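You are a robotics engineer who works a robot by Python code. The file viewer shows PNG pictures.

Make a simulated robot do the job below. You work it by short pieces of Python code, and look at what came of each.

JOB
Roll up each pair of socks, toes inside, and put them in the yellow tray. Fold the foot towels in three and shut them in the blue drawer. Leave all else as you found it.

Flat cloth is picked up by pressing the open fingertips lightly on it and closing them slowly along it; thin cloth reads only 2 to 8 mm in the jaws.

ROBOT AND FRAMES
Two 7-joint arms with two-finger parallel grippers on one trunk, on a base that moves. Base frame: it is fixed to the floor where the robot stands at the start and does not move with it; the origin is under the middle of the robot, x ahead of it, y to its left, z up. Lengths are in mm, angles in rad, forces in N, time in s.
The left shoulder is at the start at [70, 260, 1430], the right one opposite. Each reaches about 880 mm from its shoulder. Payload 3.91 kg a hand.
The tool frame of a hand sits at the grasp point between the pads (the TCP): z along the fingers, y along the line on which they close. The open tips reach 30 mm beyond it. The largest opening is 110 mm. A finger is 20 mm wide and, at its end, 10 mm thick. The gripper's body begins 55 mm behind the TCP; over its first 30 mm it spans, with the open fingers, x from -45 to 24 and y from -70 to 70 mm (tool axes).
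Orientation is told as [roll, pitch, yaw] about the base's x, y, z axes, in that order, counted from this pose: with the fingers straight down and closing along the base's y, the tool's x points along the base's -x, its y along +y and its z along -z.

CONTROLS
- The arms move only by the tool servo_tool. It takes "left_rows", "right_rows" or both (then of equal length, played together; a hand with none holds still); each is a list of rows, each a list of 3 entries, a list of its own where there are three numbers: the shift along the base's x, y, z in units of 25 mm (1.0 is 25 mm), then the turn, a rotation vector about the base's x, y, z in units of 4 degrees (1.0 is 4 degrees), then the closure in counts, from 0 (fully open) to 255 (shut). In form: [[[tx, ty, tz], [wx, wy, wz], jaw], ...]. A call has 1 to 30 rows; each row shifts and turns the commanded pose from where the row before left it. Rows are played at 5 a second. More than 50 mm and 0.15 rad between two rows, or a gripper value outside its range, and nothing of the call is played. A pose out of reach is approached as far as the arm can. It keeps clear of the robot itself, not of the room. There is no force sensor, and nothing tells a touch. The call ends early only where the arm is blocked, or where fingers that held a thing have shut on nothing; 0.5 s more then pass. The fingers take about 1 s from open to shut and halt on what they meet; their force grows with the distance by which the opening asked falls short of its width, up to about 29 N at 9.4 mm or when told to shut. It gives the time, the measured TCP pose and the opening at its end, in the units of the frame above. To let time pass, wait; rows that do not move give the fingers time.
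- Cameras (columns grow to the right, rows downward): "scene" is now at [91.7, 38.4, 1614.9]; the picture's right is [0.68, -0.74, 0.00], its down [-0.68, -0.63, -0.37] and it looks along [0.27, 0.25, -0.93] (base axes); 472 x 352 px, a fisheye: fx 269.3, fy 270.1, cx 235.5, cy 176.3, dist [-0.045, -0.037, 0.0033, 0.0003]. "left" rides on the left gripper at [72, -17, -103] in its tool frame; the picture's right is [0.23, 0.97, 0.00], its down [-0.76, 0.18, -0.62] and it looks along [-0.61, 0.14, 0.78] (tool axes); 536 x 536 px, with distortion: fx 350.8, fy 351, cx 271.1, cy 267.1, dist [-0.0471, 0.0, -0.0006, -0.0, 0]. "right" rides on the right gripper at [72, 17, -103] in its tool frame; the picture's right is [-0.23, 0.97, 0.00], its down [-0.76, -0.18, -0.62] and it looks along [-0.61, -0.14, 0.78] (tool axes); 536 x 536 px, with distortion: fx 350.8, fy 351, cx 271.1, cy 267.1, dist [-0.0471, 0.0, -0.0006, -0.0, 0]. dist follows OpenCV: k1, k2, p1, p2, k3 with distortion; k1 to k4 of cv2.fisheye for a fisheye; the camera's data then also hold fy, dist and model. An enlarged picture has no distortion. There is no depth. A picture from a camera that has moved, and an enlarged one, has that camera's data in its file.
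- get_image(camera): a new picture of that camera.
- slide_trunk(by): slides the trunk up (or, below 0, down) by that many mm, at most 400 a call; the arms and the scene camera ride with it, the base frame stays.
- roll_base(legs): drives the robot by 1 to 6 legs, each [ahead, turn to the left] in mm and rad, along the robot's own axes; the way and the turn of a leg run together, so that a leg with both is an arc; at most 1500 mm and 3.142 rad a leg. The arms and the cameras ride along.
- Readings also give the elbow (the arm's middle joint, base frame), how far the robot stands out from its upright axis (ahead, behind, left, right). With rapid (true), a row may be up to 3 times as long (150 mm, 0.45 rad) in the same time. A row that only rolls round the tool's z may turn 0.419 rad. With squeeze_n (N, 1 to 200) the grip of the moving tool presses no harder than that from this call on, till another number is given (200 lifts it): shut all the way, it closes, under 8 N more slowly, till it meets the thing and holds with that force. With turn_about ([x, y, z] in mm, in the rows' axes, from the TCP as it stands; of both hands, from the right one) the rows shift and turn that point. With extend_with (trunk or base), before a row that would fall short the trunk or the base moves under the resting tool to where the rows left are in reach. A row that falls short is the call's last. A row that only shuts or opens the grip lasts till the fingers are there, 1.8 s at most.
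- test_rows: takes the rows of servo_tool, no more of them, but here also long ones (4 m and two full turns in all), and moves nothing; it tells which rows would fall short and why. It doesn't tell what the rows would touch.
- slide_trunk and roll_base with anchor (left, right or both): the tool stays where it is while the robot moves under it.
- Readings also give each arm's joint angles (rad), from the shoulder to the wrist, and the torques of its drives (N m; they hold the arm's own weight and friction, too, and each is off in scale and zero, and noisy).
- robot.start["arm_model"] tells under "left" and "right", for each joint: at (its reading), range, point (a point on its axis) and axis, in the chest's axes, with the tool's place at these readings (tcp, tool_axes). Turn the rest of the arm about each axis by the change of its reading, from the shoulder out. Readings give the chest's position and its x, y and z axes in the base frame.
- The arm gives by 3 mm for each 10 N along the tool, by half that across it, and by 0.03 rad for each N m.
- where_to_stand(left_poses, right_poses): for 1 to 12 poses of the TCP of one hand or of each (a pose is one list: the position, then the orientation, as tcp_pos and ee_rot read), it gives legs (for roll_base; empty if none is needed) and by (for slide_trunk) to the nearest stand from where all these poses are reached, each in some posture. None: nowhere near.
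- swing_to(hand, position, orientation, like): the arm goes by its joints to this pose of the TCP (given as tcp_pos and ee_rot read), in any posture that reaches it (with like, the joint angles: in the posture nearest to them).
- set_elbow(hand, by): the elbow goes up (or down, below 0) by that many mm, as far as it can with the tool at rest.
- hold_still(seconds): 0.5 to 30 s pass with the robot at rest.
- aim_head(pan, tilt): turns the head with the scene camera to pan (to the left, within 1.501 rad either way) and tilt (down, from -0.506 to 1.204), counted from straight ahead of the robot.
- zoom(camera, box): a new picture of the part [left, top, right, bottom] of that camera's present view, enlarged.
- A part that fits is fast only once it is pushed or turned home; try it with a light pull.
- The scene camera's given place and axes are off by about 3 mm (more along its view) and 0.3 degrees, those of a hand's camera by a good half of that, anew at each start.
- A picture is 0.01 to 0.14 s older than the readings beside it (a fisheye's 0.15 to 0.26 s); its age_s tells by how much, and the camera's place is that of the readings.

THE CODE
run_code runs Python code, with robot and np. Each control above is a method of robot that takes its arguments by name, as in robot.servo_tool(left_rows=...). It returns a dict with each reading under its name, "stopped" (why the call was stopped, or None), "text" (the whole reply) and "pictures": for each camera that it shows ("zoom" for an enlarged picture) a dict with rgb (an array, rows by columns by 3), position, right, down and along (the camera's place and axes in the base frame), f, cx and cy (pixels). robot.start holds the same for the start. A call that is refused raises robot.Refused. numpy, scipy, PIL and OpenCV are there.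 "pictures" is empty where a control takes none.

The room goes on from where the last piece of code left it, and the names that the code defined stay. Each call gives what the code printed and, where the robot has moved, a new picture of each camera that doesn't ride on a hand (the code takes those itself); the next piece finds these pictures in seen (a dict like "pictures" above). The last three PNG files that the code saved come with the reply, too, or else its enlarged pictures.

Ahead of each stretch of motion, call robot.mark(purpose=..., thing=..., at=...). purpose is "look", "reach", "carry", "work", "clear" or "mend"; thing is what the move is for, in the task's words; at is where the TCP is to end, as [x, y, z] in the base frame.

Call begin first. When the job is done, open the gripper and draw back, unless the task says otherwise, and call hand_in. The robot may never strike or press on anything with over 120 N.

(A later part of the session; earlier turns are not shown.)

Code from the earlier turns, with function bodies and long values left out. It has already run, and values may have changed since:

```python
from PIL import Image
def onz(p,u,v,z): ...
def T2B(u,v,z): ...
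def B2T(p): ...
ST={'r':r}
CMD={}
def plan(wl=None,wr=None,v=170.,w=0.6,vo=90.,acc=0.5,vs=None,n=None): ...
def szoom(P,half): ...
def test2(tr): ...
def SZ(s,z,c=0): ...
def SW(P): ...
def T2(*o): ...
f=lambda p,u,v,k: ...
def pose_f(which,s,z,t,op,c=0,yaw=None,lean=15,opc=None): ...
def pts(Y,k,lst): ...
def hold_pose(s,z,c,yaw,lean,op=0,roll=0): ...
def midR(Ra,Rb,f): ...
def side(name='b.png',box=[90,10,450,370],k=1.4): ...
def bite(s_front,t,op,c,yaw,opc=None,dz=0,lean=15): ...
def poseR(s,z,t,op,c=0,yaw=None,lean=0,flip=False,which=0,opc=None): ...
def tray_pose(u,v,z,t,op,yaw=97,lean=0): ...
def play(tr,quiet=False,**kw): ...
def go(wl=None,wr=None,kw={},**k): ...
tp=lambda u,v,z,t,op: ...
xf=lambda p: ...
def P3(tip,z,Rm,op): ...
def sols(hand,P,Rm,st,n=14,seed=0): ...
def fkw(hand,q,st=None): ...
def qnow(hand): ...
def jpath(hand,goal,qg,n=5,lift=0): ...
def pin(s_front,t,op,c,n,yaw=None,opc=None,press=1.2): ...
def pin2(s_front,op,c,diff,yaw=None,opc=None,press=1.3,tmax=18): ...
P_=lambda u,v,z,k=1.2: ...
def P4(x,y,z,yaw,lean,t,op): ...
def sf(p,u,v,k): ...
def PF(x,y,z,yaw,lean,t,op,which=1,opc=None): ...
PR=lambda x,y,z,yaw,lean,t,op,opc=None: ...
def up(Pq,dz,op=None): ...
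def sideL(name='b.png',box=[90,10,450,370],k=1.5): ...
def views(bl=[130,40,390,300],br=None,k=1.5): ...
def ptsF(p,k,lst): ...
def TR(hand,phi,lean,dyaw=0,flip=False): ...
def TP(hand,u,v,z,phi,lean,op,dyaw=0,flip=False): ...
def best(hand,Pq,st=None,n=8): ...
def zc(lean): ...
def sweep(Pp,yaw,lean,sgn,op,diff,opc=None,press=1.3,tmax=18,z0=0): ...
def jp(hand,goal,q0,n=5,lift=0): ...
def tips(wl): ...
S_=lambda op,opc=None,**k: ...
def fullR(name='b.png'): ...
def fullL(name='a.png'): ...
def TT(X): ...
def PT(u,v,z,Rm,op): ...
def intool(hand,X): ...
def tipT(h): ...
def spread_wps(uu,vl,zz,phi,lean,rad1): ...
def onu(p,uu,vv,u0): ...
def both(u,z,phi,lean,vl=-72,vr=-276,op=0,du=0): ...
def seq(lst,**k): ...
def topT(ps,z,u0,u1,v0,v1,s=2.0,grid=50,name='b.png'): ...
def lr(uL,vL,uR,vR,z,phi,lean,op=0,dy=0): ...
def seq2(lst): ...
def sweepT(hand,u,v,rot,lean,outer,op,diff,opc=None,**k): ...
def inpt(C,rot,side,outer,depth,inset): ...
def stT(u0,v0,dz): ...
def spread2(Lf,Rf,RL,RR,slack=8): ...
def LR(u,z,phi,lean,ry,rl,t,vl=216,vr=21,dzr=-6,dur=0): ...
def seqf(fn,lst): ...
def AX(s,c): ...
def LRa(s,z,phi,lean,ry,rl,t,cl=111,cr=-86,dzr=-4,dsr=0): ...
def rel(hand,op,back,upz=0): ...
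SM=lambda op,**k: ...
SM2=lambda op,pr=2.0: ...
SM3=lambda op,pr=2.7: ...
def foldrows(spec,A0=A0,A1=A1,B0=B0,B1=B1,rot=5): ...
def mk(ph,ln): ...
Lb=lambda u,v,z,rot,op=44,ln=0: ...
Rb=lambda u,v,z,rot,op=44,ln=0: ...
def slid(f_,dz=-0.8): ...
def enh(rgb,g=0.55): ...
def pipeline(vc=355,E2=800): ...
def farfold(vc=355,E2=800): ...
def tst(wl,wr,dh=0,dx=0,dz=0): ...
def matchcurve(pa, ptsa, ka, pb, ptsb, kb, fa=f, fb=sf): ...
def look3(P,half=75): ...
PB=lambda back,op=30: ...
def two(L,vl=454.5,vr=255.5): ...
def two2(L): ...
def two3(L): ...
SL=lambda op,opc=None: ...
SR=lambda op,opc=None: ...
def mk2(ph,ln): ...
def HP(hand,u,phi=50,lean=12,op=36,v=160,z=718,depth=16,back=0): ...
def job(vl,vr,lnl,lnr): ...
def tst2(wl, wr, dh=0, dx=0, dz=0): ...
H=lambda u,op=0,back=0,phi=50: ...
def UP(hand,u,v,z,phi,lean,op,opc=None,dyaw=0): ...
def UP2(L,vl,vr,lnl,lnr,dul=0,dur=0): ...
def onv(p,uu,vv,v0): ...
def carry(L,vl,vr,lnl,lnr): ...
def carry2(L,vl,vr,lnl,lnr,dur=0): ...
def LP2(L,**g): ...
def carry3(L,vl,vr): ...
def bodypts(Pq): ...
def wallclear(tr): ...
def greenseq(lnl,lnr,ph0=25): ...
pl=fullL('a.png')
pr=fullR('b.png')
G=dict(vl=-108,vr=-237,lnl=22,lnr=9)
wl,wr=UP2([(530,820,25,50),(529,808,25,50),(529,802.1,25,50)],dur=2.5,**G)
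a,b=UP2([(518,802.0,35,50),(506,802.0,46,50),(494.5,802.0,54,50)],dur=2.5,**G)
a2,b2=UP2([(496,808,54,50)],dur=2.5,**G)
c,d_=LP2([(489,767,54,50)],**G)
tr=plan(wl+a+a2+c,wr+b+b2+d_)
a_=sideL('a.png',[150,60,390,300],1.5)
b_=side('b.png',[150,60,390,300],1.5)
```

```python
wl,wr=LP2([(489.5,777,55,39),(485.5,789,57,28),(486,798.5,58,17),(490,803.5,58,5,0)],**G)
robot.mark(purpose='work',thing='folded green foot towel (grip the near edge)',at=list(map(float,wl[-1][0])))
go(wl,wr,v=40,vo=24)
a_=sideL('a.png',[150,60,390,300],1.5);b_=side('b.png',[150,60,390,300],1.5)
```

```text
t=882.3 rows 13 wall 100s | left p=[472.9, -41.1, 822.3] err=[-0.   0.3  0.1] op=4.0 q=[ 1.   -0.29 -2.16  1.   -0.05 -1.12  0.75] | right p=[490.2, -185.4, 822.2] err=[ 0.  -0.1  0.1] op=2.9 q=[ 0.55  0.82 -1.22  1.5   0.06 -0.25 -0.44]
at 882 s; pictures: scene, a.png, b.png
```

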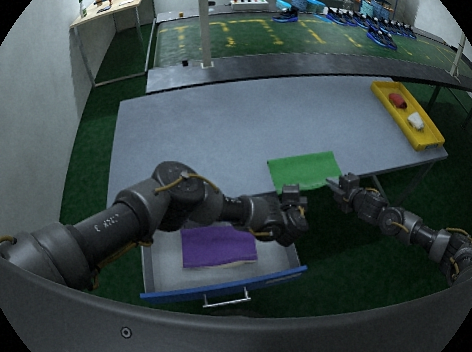

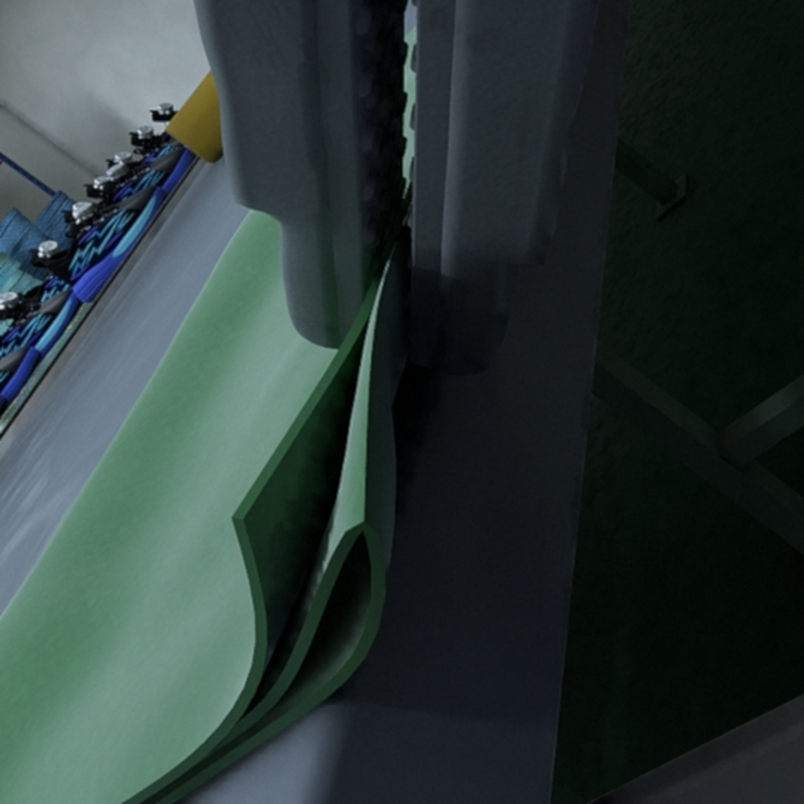

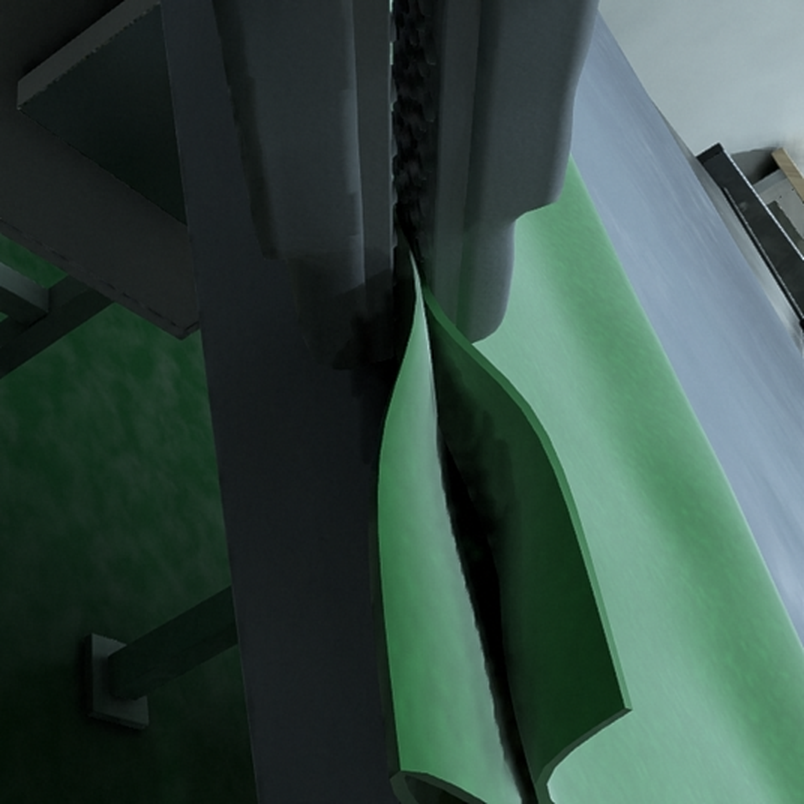

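```python
print(tipT('left'),tipT('right'))
wl,wr=carry3([(485,820,55,0,0,22,9,0),(479,874,46,3,0,22,9,0),(460,926,38,25,0,22,9,0),(446,915,35,190,0,20,11,0),(448,880,35,315,0,18,13,4),(456,832,35,331,0,17,14,8)],-108,-237)
tr=plan(wl,wr,v=150);print(len(tr['left']),test2(tr),wallclear(tr['left']),wallclear(tr['right']))
robot.mark(purpose='carry',thing='folded green foot towel (into the blue drawer)',at=list(map(float,TP('left',368,223,690,20,17,0)[0])))
go(wl,wr,v=150)
pl=fullL('a.png');pr=fullR('b.png')
z1=szoom(T2B(450,157,740),55);Image.fromarray(enh(z1['rgb'],0.7)).resize((900,900),Image.LANCZOS).save('c.png')
```

```text
[ 488.37 -108.    807.47] [ 490.09 -237.    806.39]
19 OK 35.2 133.8
 t=886.7 rows 19 wall 33s | left p=[414.0, 284.2, 856.3] err=[0.4 0.8 0.8] op=2.9 q=[ 0.07  0.42 -0.53  2.05 -0.44 -1.2  -0.32] | right p=[422.1, 138.5, 855.9] err=[0.6 0.1 0.1] op=2.9 q=[ 0.86  0.28 -1.49  1.73 -0.66 -1.02  0.45]
at 887 s; pictures: scene, a.png, b.png, c.png
```

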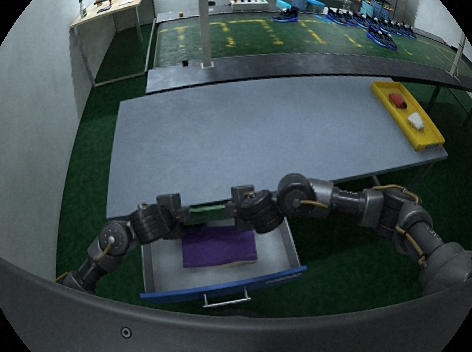

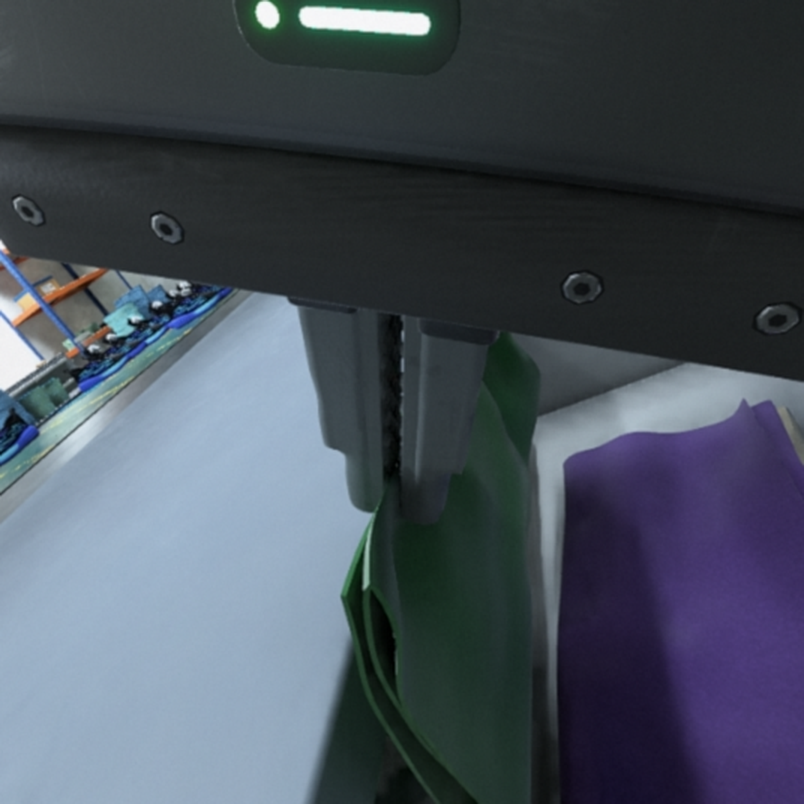

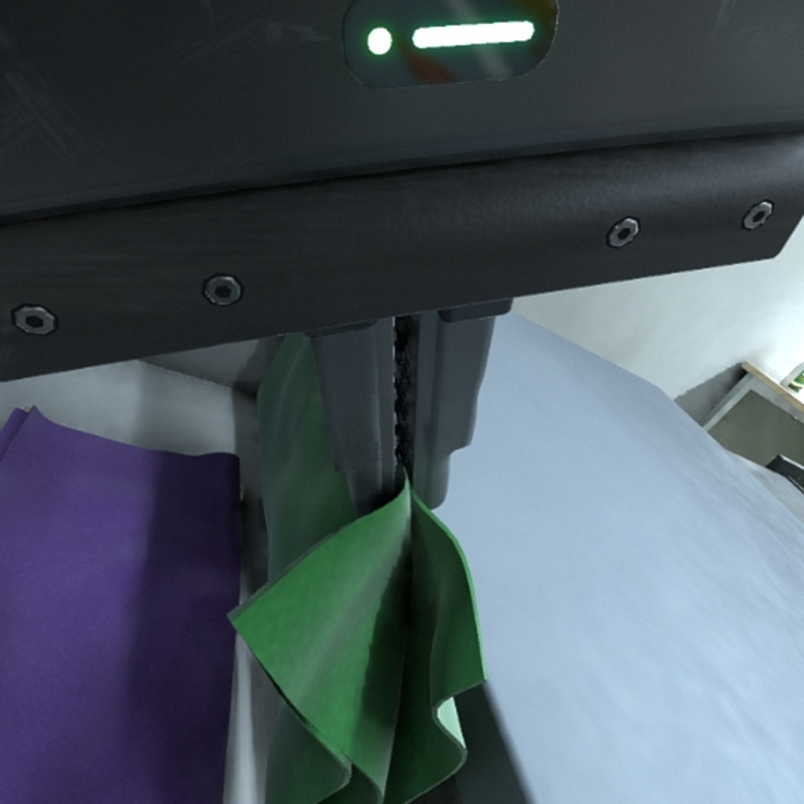

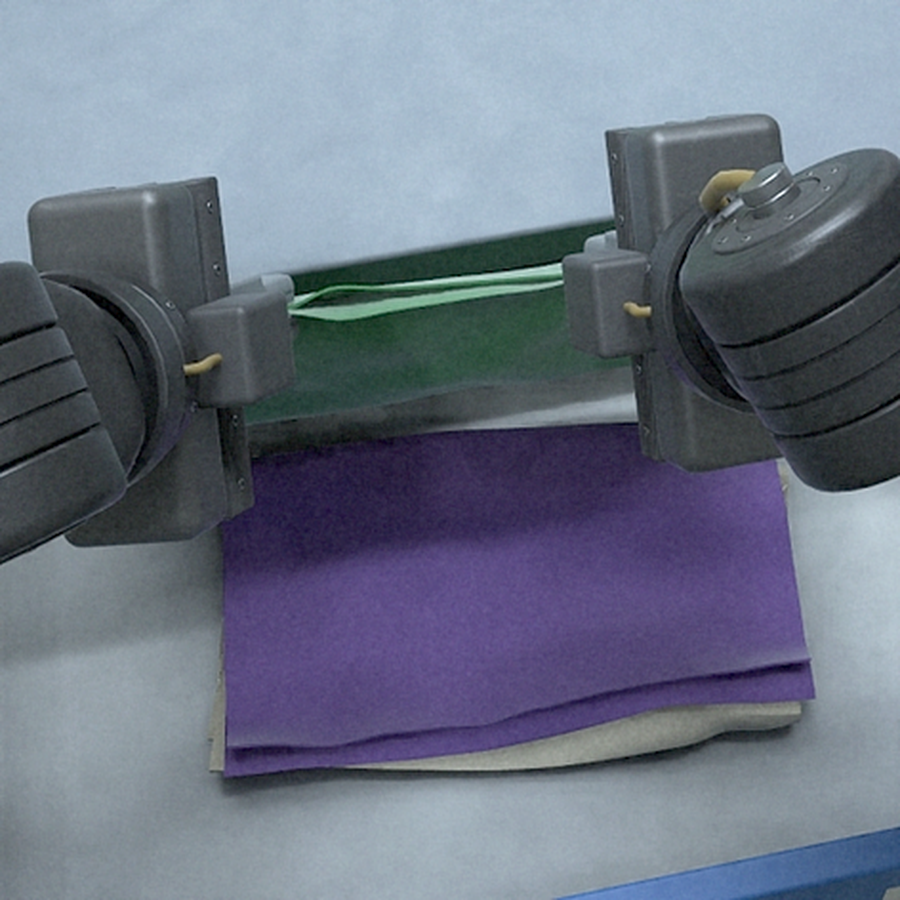

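```python
wl,wr=carry3([(467,815,35,331,0,17,14,10),(467,797,34,331,0,17,14,10),(446,785,32,331,0,17,14,10),(415,768,29,331,0,17,14,10),(383,738,26,331,0,17,14,10),(368,718,24,331,0,17,14,10)],-108,-237)
tr=plan(wl,wr,v=90);print(len(tr['left']),test2(tr),wallclear(tr['left']),wallclear(tr['right']),ST['r']['left_elbow'])
r=go(wl,wr,v=90);print(r['left_elbow'],r['right_elbow'])
pl=fullL('a.png');pr=fullR('b.png')
z1=szoom(T2B(430,157,690),50);Image.fromarray(enh(z1['rgb'],0.7)).resize((900,900),Image.LANCZOS).save('c.png')
```

```text
12 OK 25.9 16.0 [111.0, 563.0, 959.0]
 t=889.6 rows 12 wall 32s | left p=[332.4, 273.8, 744.7] err=[0.3 0.1 0.5] op=2.9 q=[-0.06  0.42 -0.7   1.86 -0.22 -1.04 -0.42] | right p=[338.1, 128.1, 744.7] err=[ 0.2 -0.3  0.1] op=2.9 q=[ 0.7   0.3  -1.62  1.62 -0.48 -0.92  0.38]
[66.0, 566.0, 955.0] [201.0, -198.0, 1025.0]
at 890 s; pictures: scene, a.png, b.png, c.png
```

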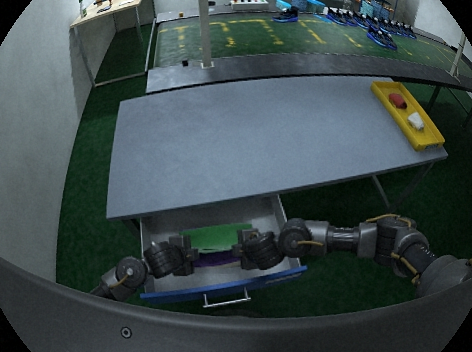

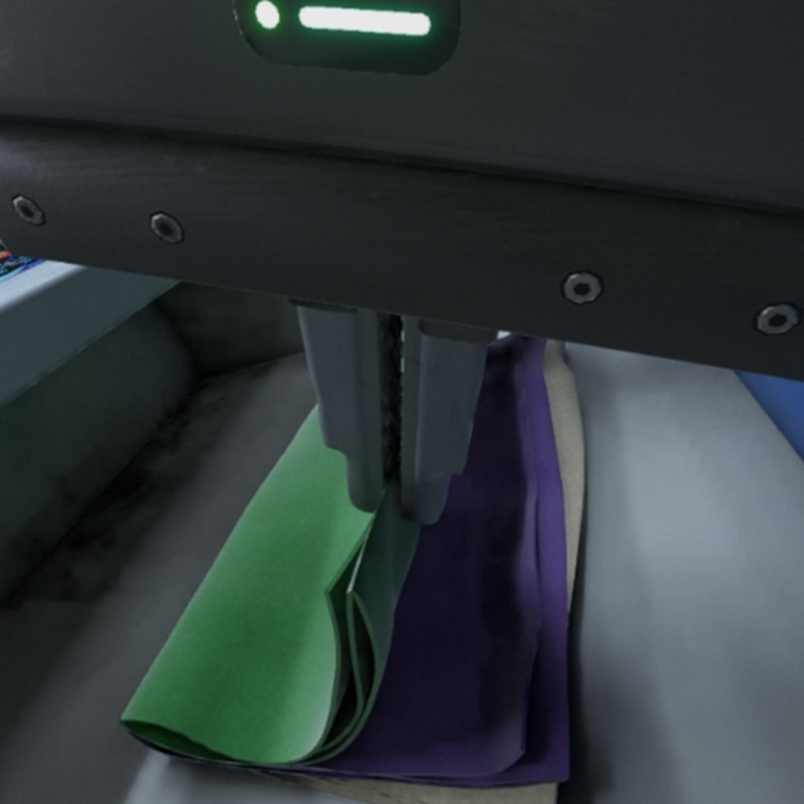

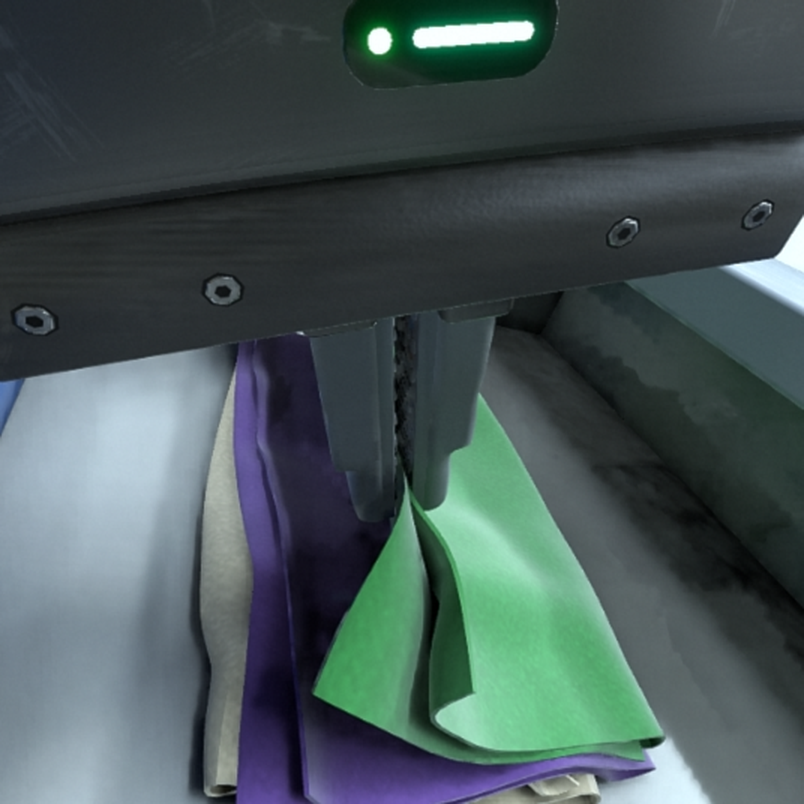

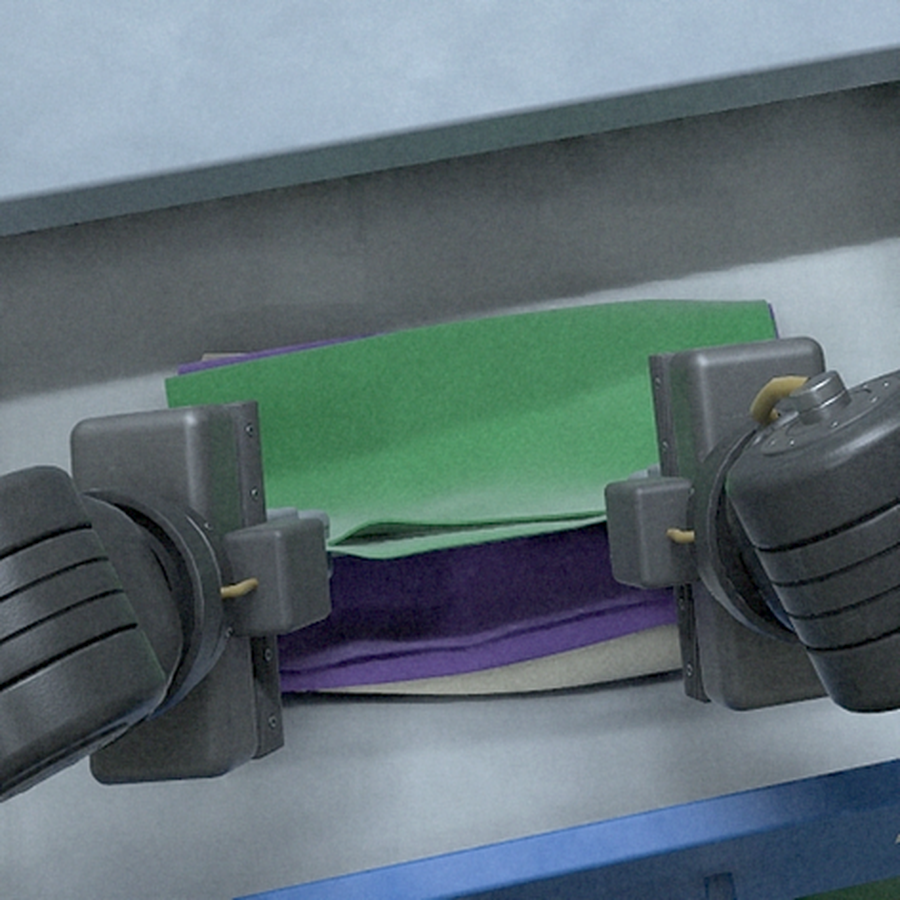

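```python
w1,w2=carry3([(357,702,19,331,0,17,14,10),(348,687,13,331,0,17,14,8)],-108,-237)
wl,wr=carry3([(348,688,11,331,14,17,14,8),(340,689,4,331,19,17,14,6),(336,697,0,331,21,17,14,4),(344,735,6,331,26,17,14,2),(372,800,16,331,32,17,14,0)],-108,-237)
tr=plan(w1+wl,w2+wr,v=50);print(len(tr['left']),test2(tr),wallclear(tr['left']),wallclear(tr['right']))
assert min(wallclear(tr['left']),wallclear(tr['right']))>5
go(w1,w2,v=50)
robot.mark(purpose='clear',thing='folded green foot towel',at=list(map(float,wl[-1][0])))
go(wl,wr,vs=[30,40,40,100,150],vo=35)
pl=fullL('a.png');pr=fullR('b.png')
z1=szoom(T2B(410,157,690),50);Image.fromarray(enh(z1['rgb'],0.7)).resize((900,900),Image.LANCZOS).save('c.png')
```

```text
20 OK 16.5 7.9
 t=891.2 rows 6 wall 43s | left p=[316.6, 271.2, 715.2] err=[ 0.2 -0.1  0.2] op=2.9 q=[-0.05  0.32 -0.5   1.74 -0.68 -1.06 -0.16] | right p=[324.0, 125.9, 715.6] err=[-0.4 -0.3  0.2] op=2.9 q=[ 0.68  0.25 -1.52  1.48 -0.75 -0.78  0.49]
 t=894.1 rows 11 wall 27s | left p=[334.1, 273.2, 828.1] err=[-0.2  0.2  0.5] op=30.2 q=[ 0.36  0.48 -0.8   2.05 -1.47 -1.09  1.06] | right p=[351.2, 128.5, 828.1] err=[-0.  -0.5  0.1] op=33.0 q=[ 0.84  0.25 -1.4   1.73 -1.17 -0.81  0.82]
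at 894 s; pictures: scene, a.png, b.png, c.png
```

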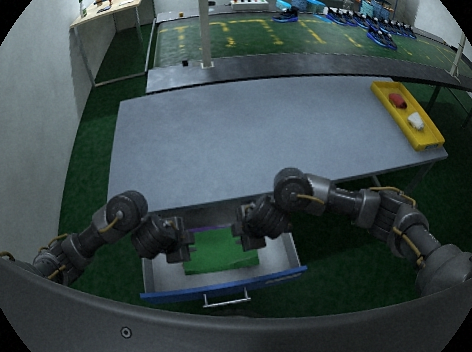

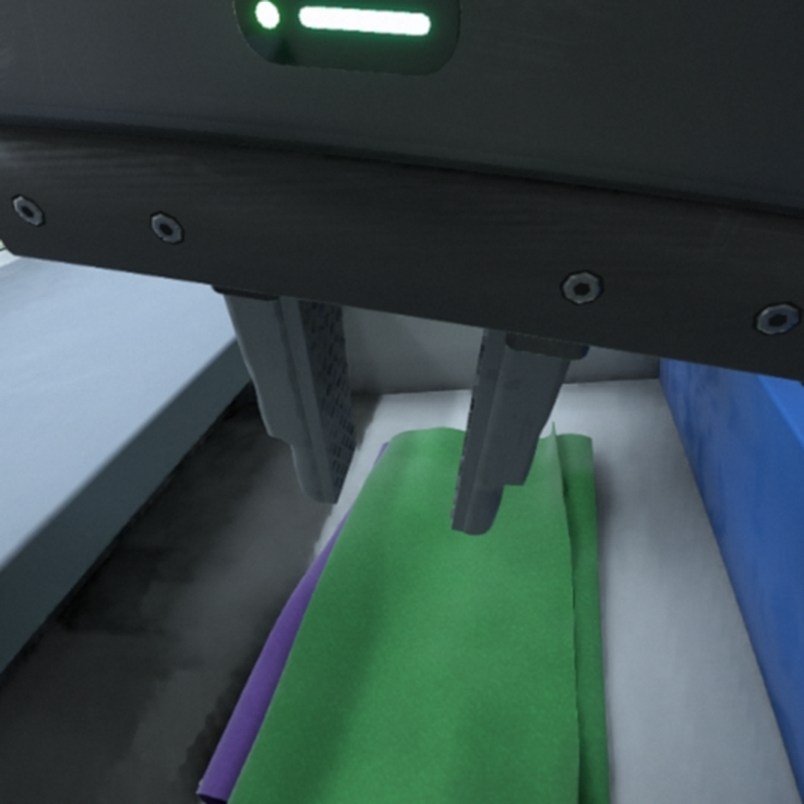

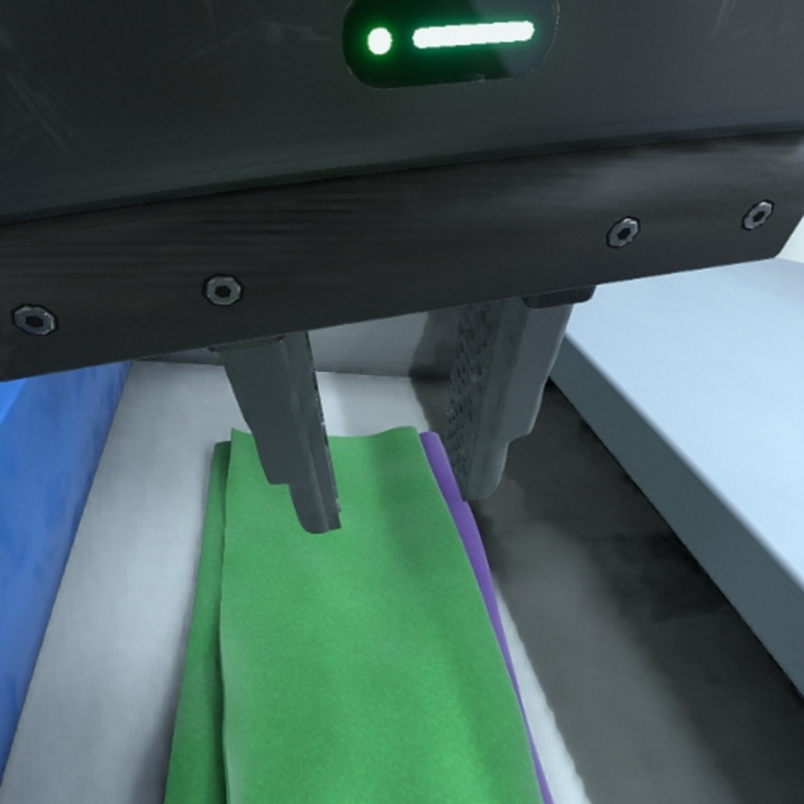

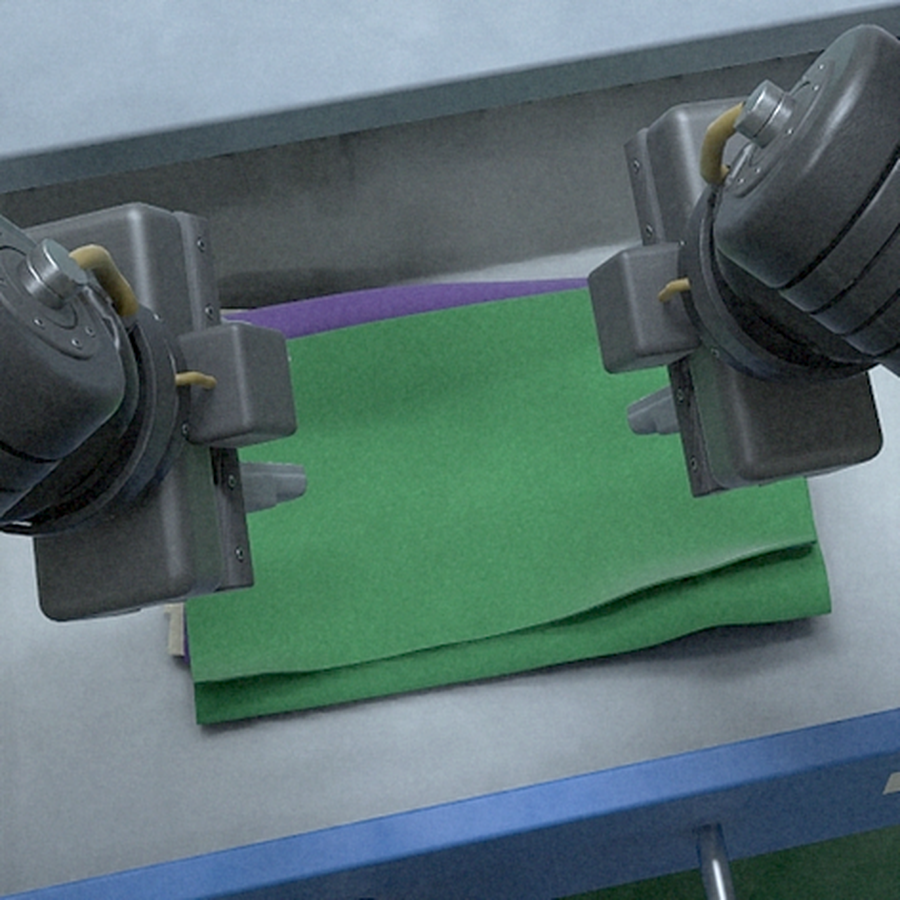

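```python
z2=szoom(T2B(200,158,720),40);Image.fromarray(enh(z2['rgb'],0.7)).resize((900,900),Image.LANCZOS).save('c.png')
H=lambda u,op=0,back=0,phi=50,lean=12,v=158: HP('right',u,phi=phi,lean=lean,z=717,op=op,back=back,v=v,depth=17)
for lean in (12,20):
  for v in (158,135):
    wr=[TP('right',260,100,815,32,18,33),TP('right',185,125,795,38,lean+4,33),H(194,33,45,37,lean,v),H(194,30,0,37,lean,v),H(300,0,0,45,lean,v),H(459.5,0,0,50,lean,v)]
    wl=[TP('left',350,330,850,18,18,32),TP('left',345,400,880,20,18,34),TP('left',345,420,890,20,18,34)];wl+=[wl[-1]]*3
    tr=plan(wl,wr,v=150);print(lean,v,test2(tr)[:140])
```

```text
12 158 OK
12 135 OK
20 158 OK
20 135 OK
at 894 s; pictures: scene, c.png
```

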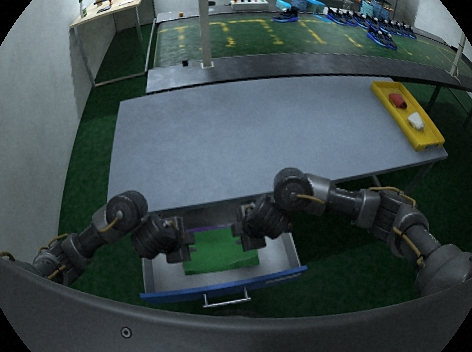

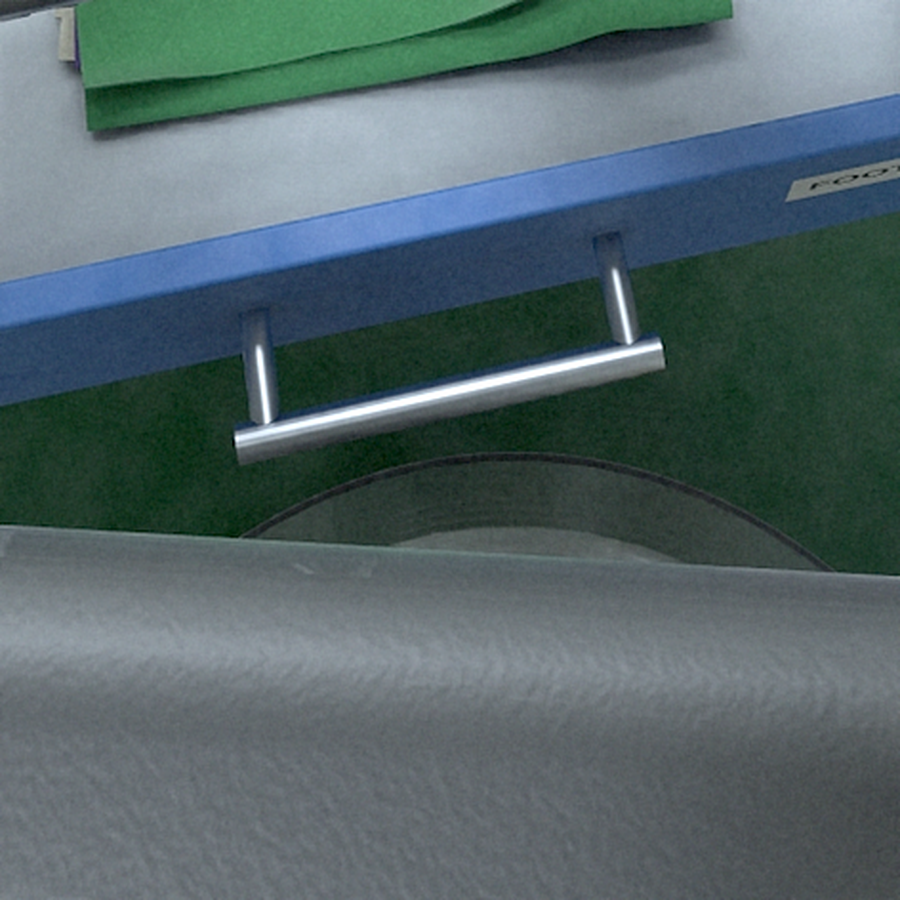

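```python
kz=900/z2['rgb'].shape[1]
print([np.round(B2T(onz(*f(z2,*q,kz),717)),1) for q in [(236,447),(664,352)]])
wr=[TP('right',260,100,815,32,18,33),TP('right',185,125,795,38,16,33),H(194,33,45,37)]
wl=[TP('left',350,330,850,18,18,32),TP('left',345,400,880,20,18,34),TP('left',345,420,890,20,18,34)]
tr=plan(wl,wr,vs=[180,150,110]);print(test2(tr),wallclear(tr['left']),wallclear(tr['right']))
robot.mark(purpose='reach',thing='blue drawer (handle)',at=list(map(float,H(194,0,0,37)[0])))
go(wl,wr,vs=[180,150,110])
pr=fullR('a.png');pl=fullL('b.png')
z1=szoom(T2B(400,157,680),55);topT([z1],675,280,560,-20,340,2.6,20,'c.png')
```

```text
[array([194. , 229.8, 717. ]), array([193.6,  88.5, 717. ])]
OK 90.7 32.1
 t=897.7 rows 12 wall 5s | left p=[282.4, 465.5, 917.2] err=[ 0.  -0.3  0.4] op=33.4 q=[ 0.19  1.3  -0.85  2.48 -0.76 -0.8   0.76] | right p=[142.0, 163.5, 762.5] err=[ 0.4 -0.2  0.2] op=33.0 q=[ 0.03  0.26 -1.73  1.87  1.17 -0.9  -1.35]
at 898 s; pictures: scene, a.png, b.png, c.png
```

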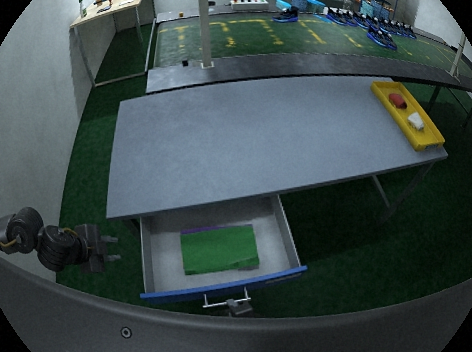

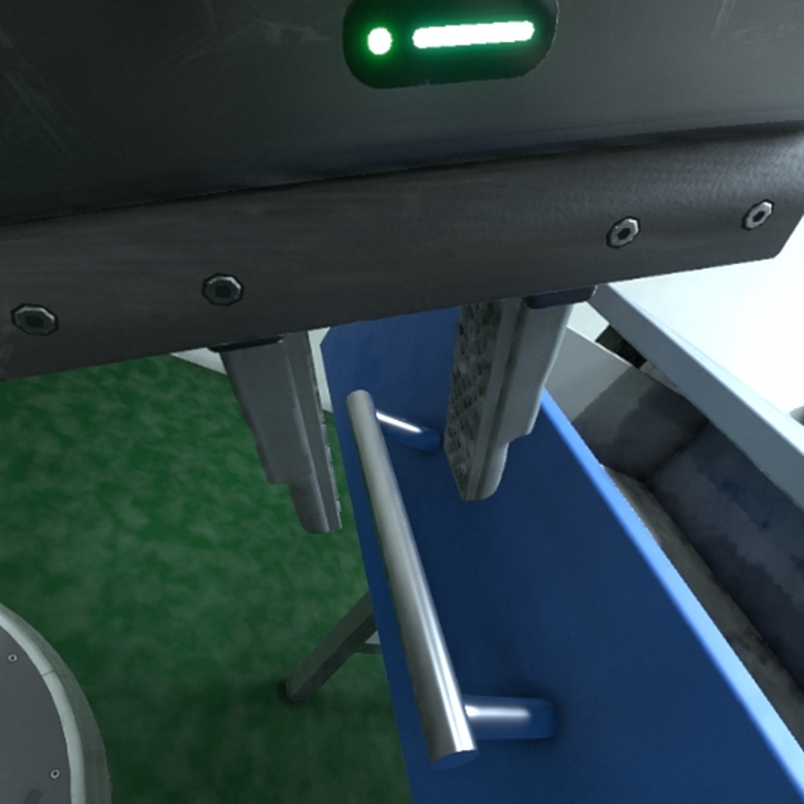

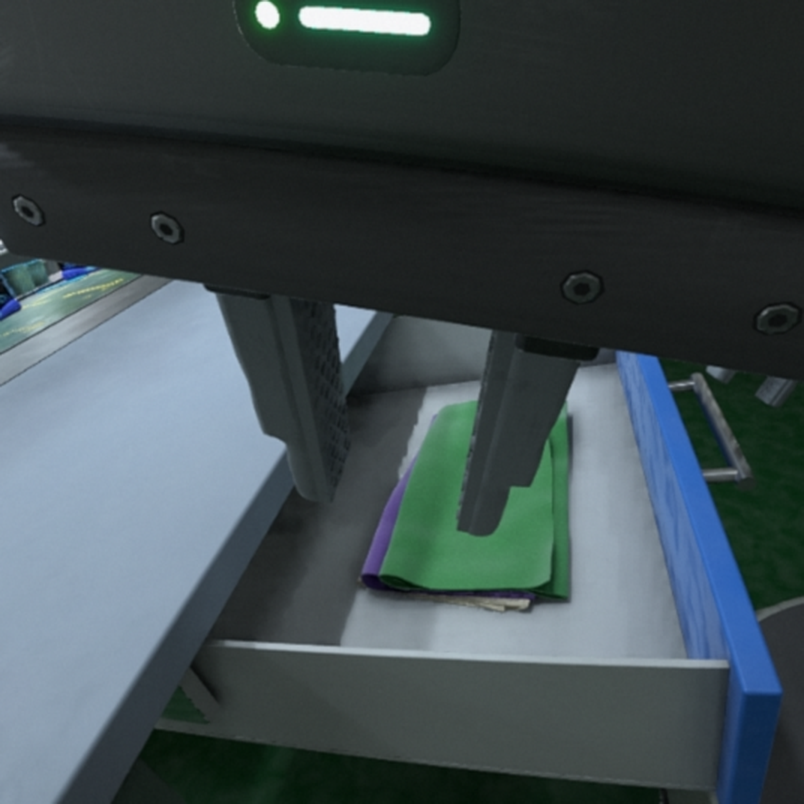

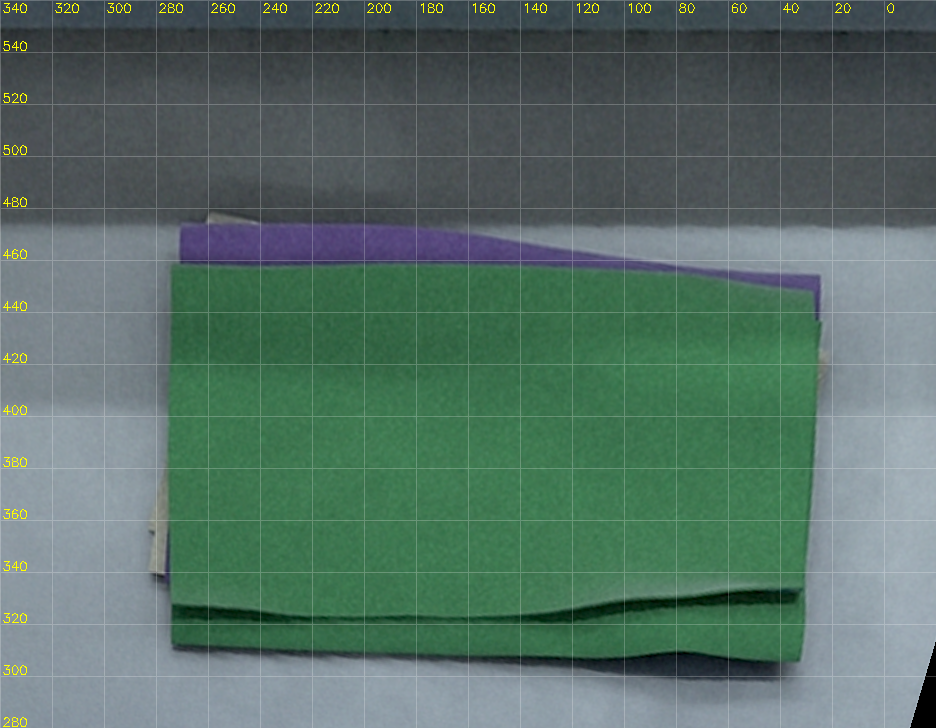

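```python
go(None,[H(194,31,12,37),H(194,28,0,37),H(194,0,0,37)],vs=[80,45,40],vo=45)
robot.mark(purpose='work',thing='blue drawer (push shut)',at=list(map(float,H(460)[0])))
r=go(None,[H(300,0,0,44),H(440,0,0,50)],v=105,acc=0.8)
print(B2T(np.array(r['right_tcp_pos']))-B2T(CMD['right'][0]))
pr=fullR('a.png');pl=fullL('b.png')
```

```text
t=900.8 rows 10 wall 4s | right p=[166.5, 176.7, 726.7] err=[-0.3  0.5 -0.5] op=11.8 q=[ 0.07  0.24 -1.68  1.7   0.95 -0.88 -1.12]
 t=904.4 rows 16 wall 11s | right p=[403.3, 204.2, 723.8] err=[-5.7 -0.7 -1.4] op=11.8 q=[ 0.36  0.05 -1.4   1.23  0.41 -0.65 -0.77]
[-5.72  0.   -1.37]
at 904 s; pictures: scene, a.png, b.png
```

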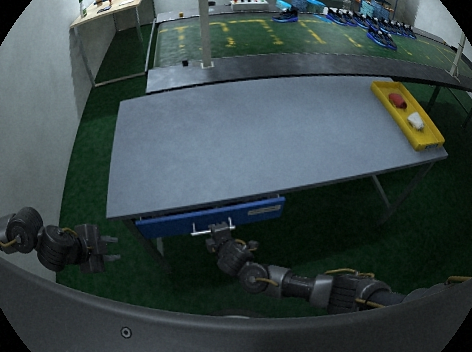

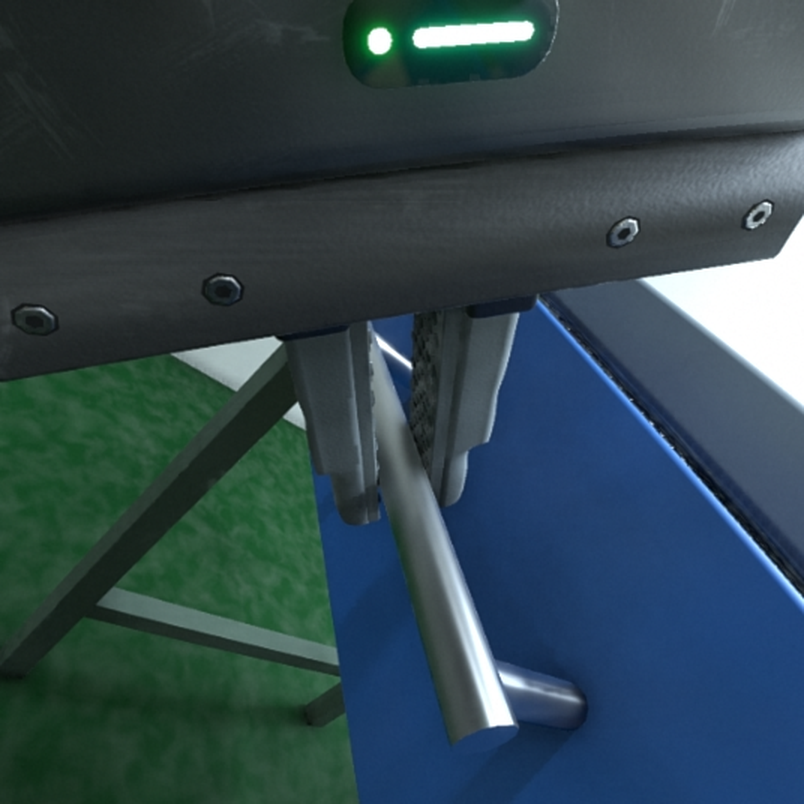

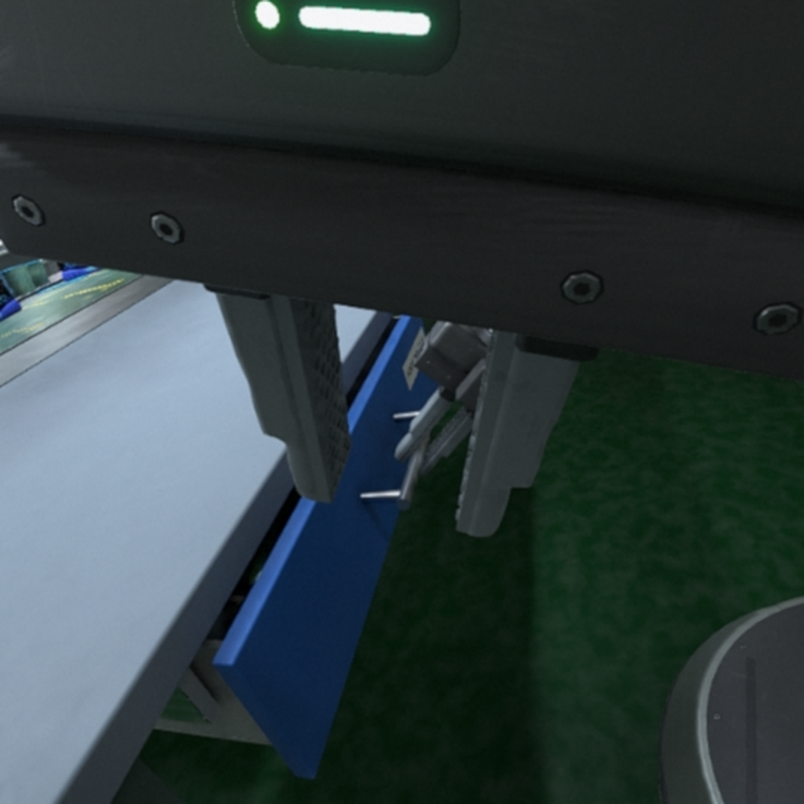

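```python
r=go(None,[H(466,0,0,50)],v=30)
print(B2T(np.array(r['right_tcp_pos']))-B2T(CMD['right'][0]),B2T(np.array(r['right_tcp_pos'])),B2T(np.array([426.1,206.5,726.0])))
pr=fullR('a.png');pl=fullL('b.png')
```

```text
t=906.1 rows 7 wall 2s | right p=[428.7, 207.1, 723.8] err=[-6.1 -0.8 -1.4] op=11.8 q=[ 0.39  0.01 -1.37  1.14  0.35 -0.61 -0.74]
[-6.16 -0.11 -1.37] [450.1  155.19 723.8 ] [447.45 154.9  726.  ]
at 906 s; pictures: scene, a.png, b.png
```

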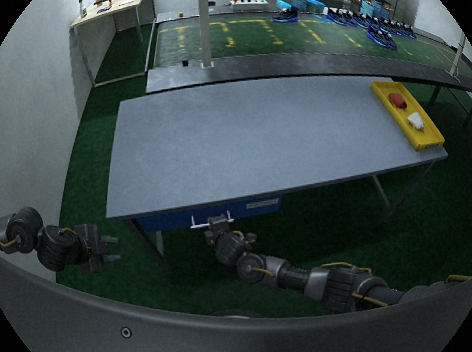

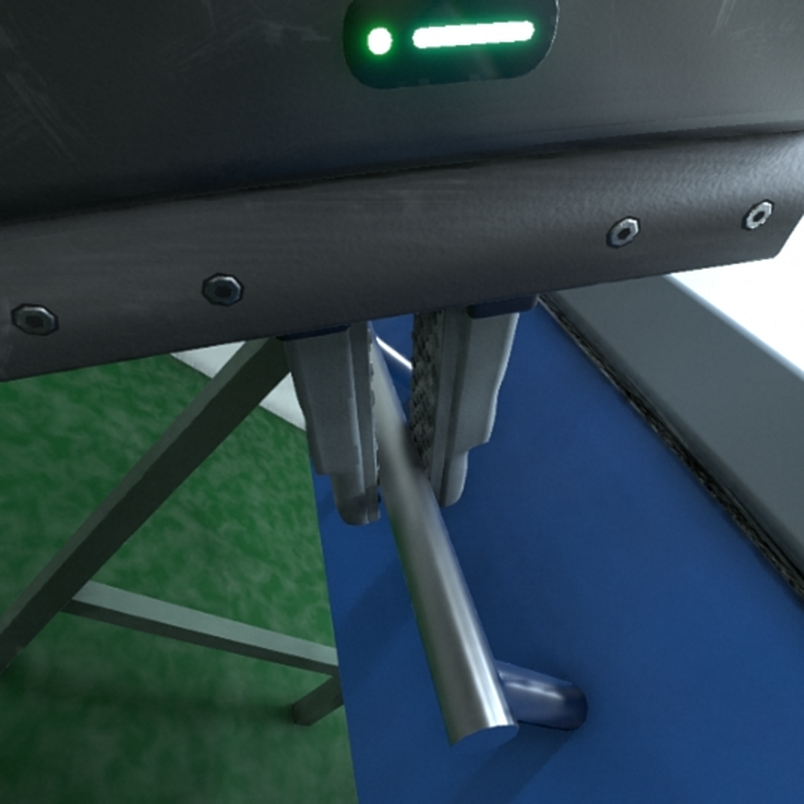

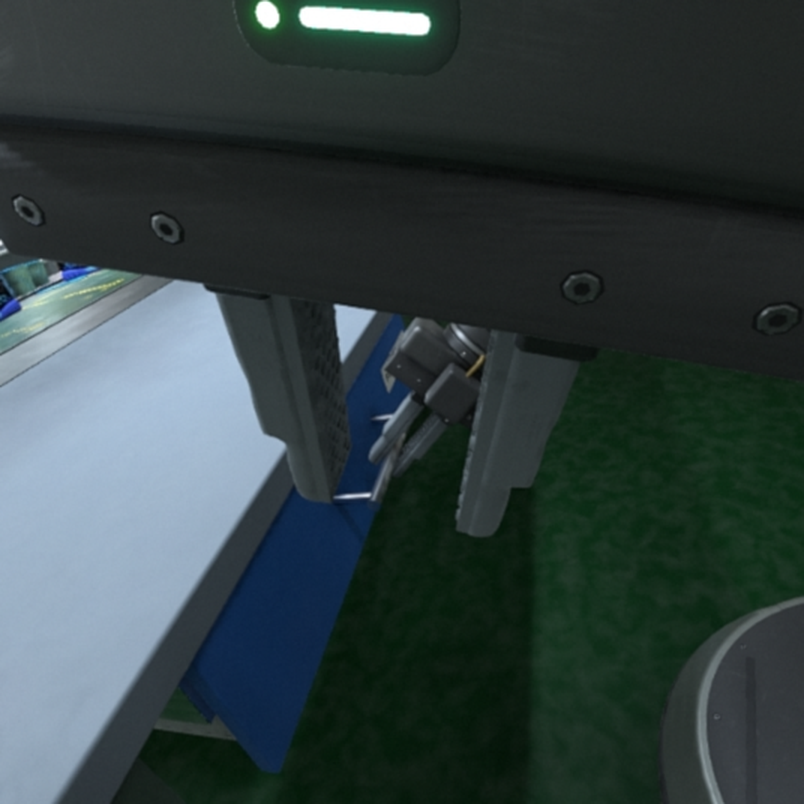

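```python
p0=np.array(r['right_tcp_pos'])
r=go(None,[H(469,0,0,50)],v=15)
print(B2T(np.array(r['right_tcp_pos']))-B2T(CMD['right'][0]),B2T(np.array(r['right_tcp_pos']))-B2T(p0))
```

```text
t=907.0 rows 4 wall 2s | right p=[429.2, 207.2, 723.8] err=[-8.6 -1.1 -1.4] op=11.8 q=[ 0.4   0.01 -1.36  1.14  0.35 -0.61 -0.74]
[-8.65 -0.07 -1.37] [0.51 0.04 0.  ]
at 907 s; pictures: scene
```

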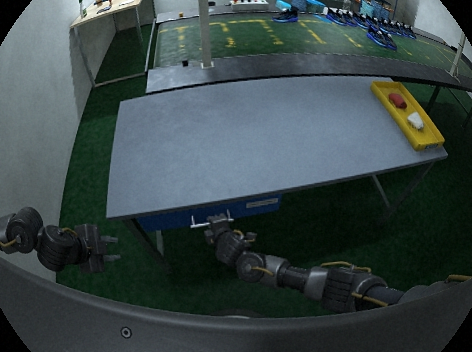

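```python
end=TP('right',335,40,850,35,16,60)
robot.mark(purpose='clear',thing='blue drawer (handle)',at=list(map(float,end[0])))
go(None,[H(461,0,0,50),H(460.5,30,0,50),H(460.5,34,50,50),end],vs=[25,30,90,160],vo=50)
pl=fullL('a.png')
z1=szoom(T2B(480,160,730),60);Image.fromarray(enh(z1['rgb'],0.7)).resize((900,900),Image.LANCZOS).save('b.png')
z2=szoom(T2B(770,-842,830),30);Image.fromarray(enh(z2['rgb'],0.8)).resize((900,900),Image.LANCZOS).save('c.png')
```

```text
t=910.8 rows 16 wall 4s | right p=[312.8, 68.6, 874.4] err=[ 0.3 -0.4  0.8] op=59.8 q=[ 0.27  0.45 -0.85  2.15 -0.88 -1.15  0.04]
at 911 s; pictures: scene, a.png, b.png, c.png
```

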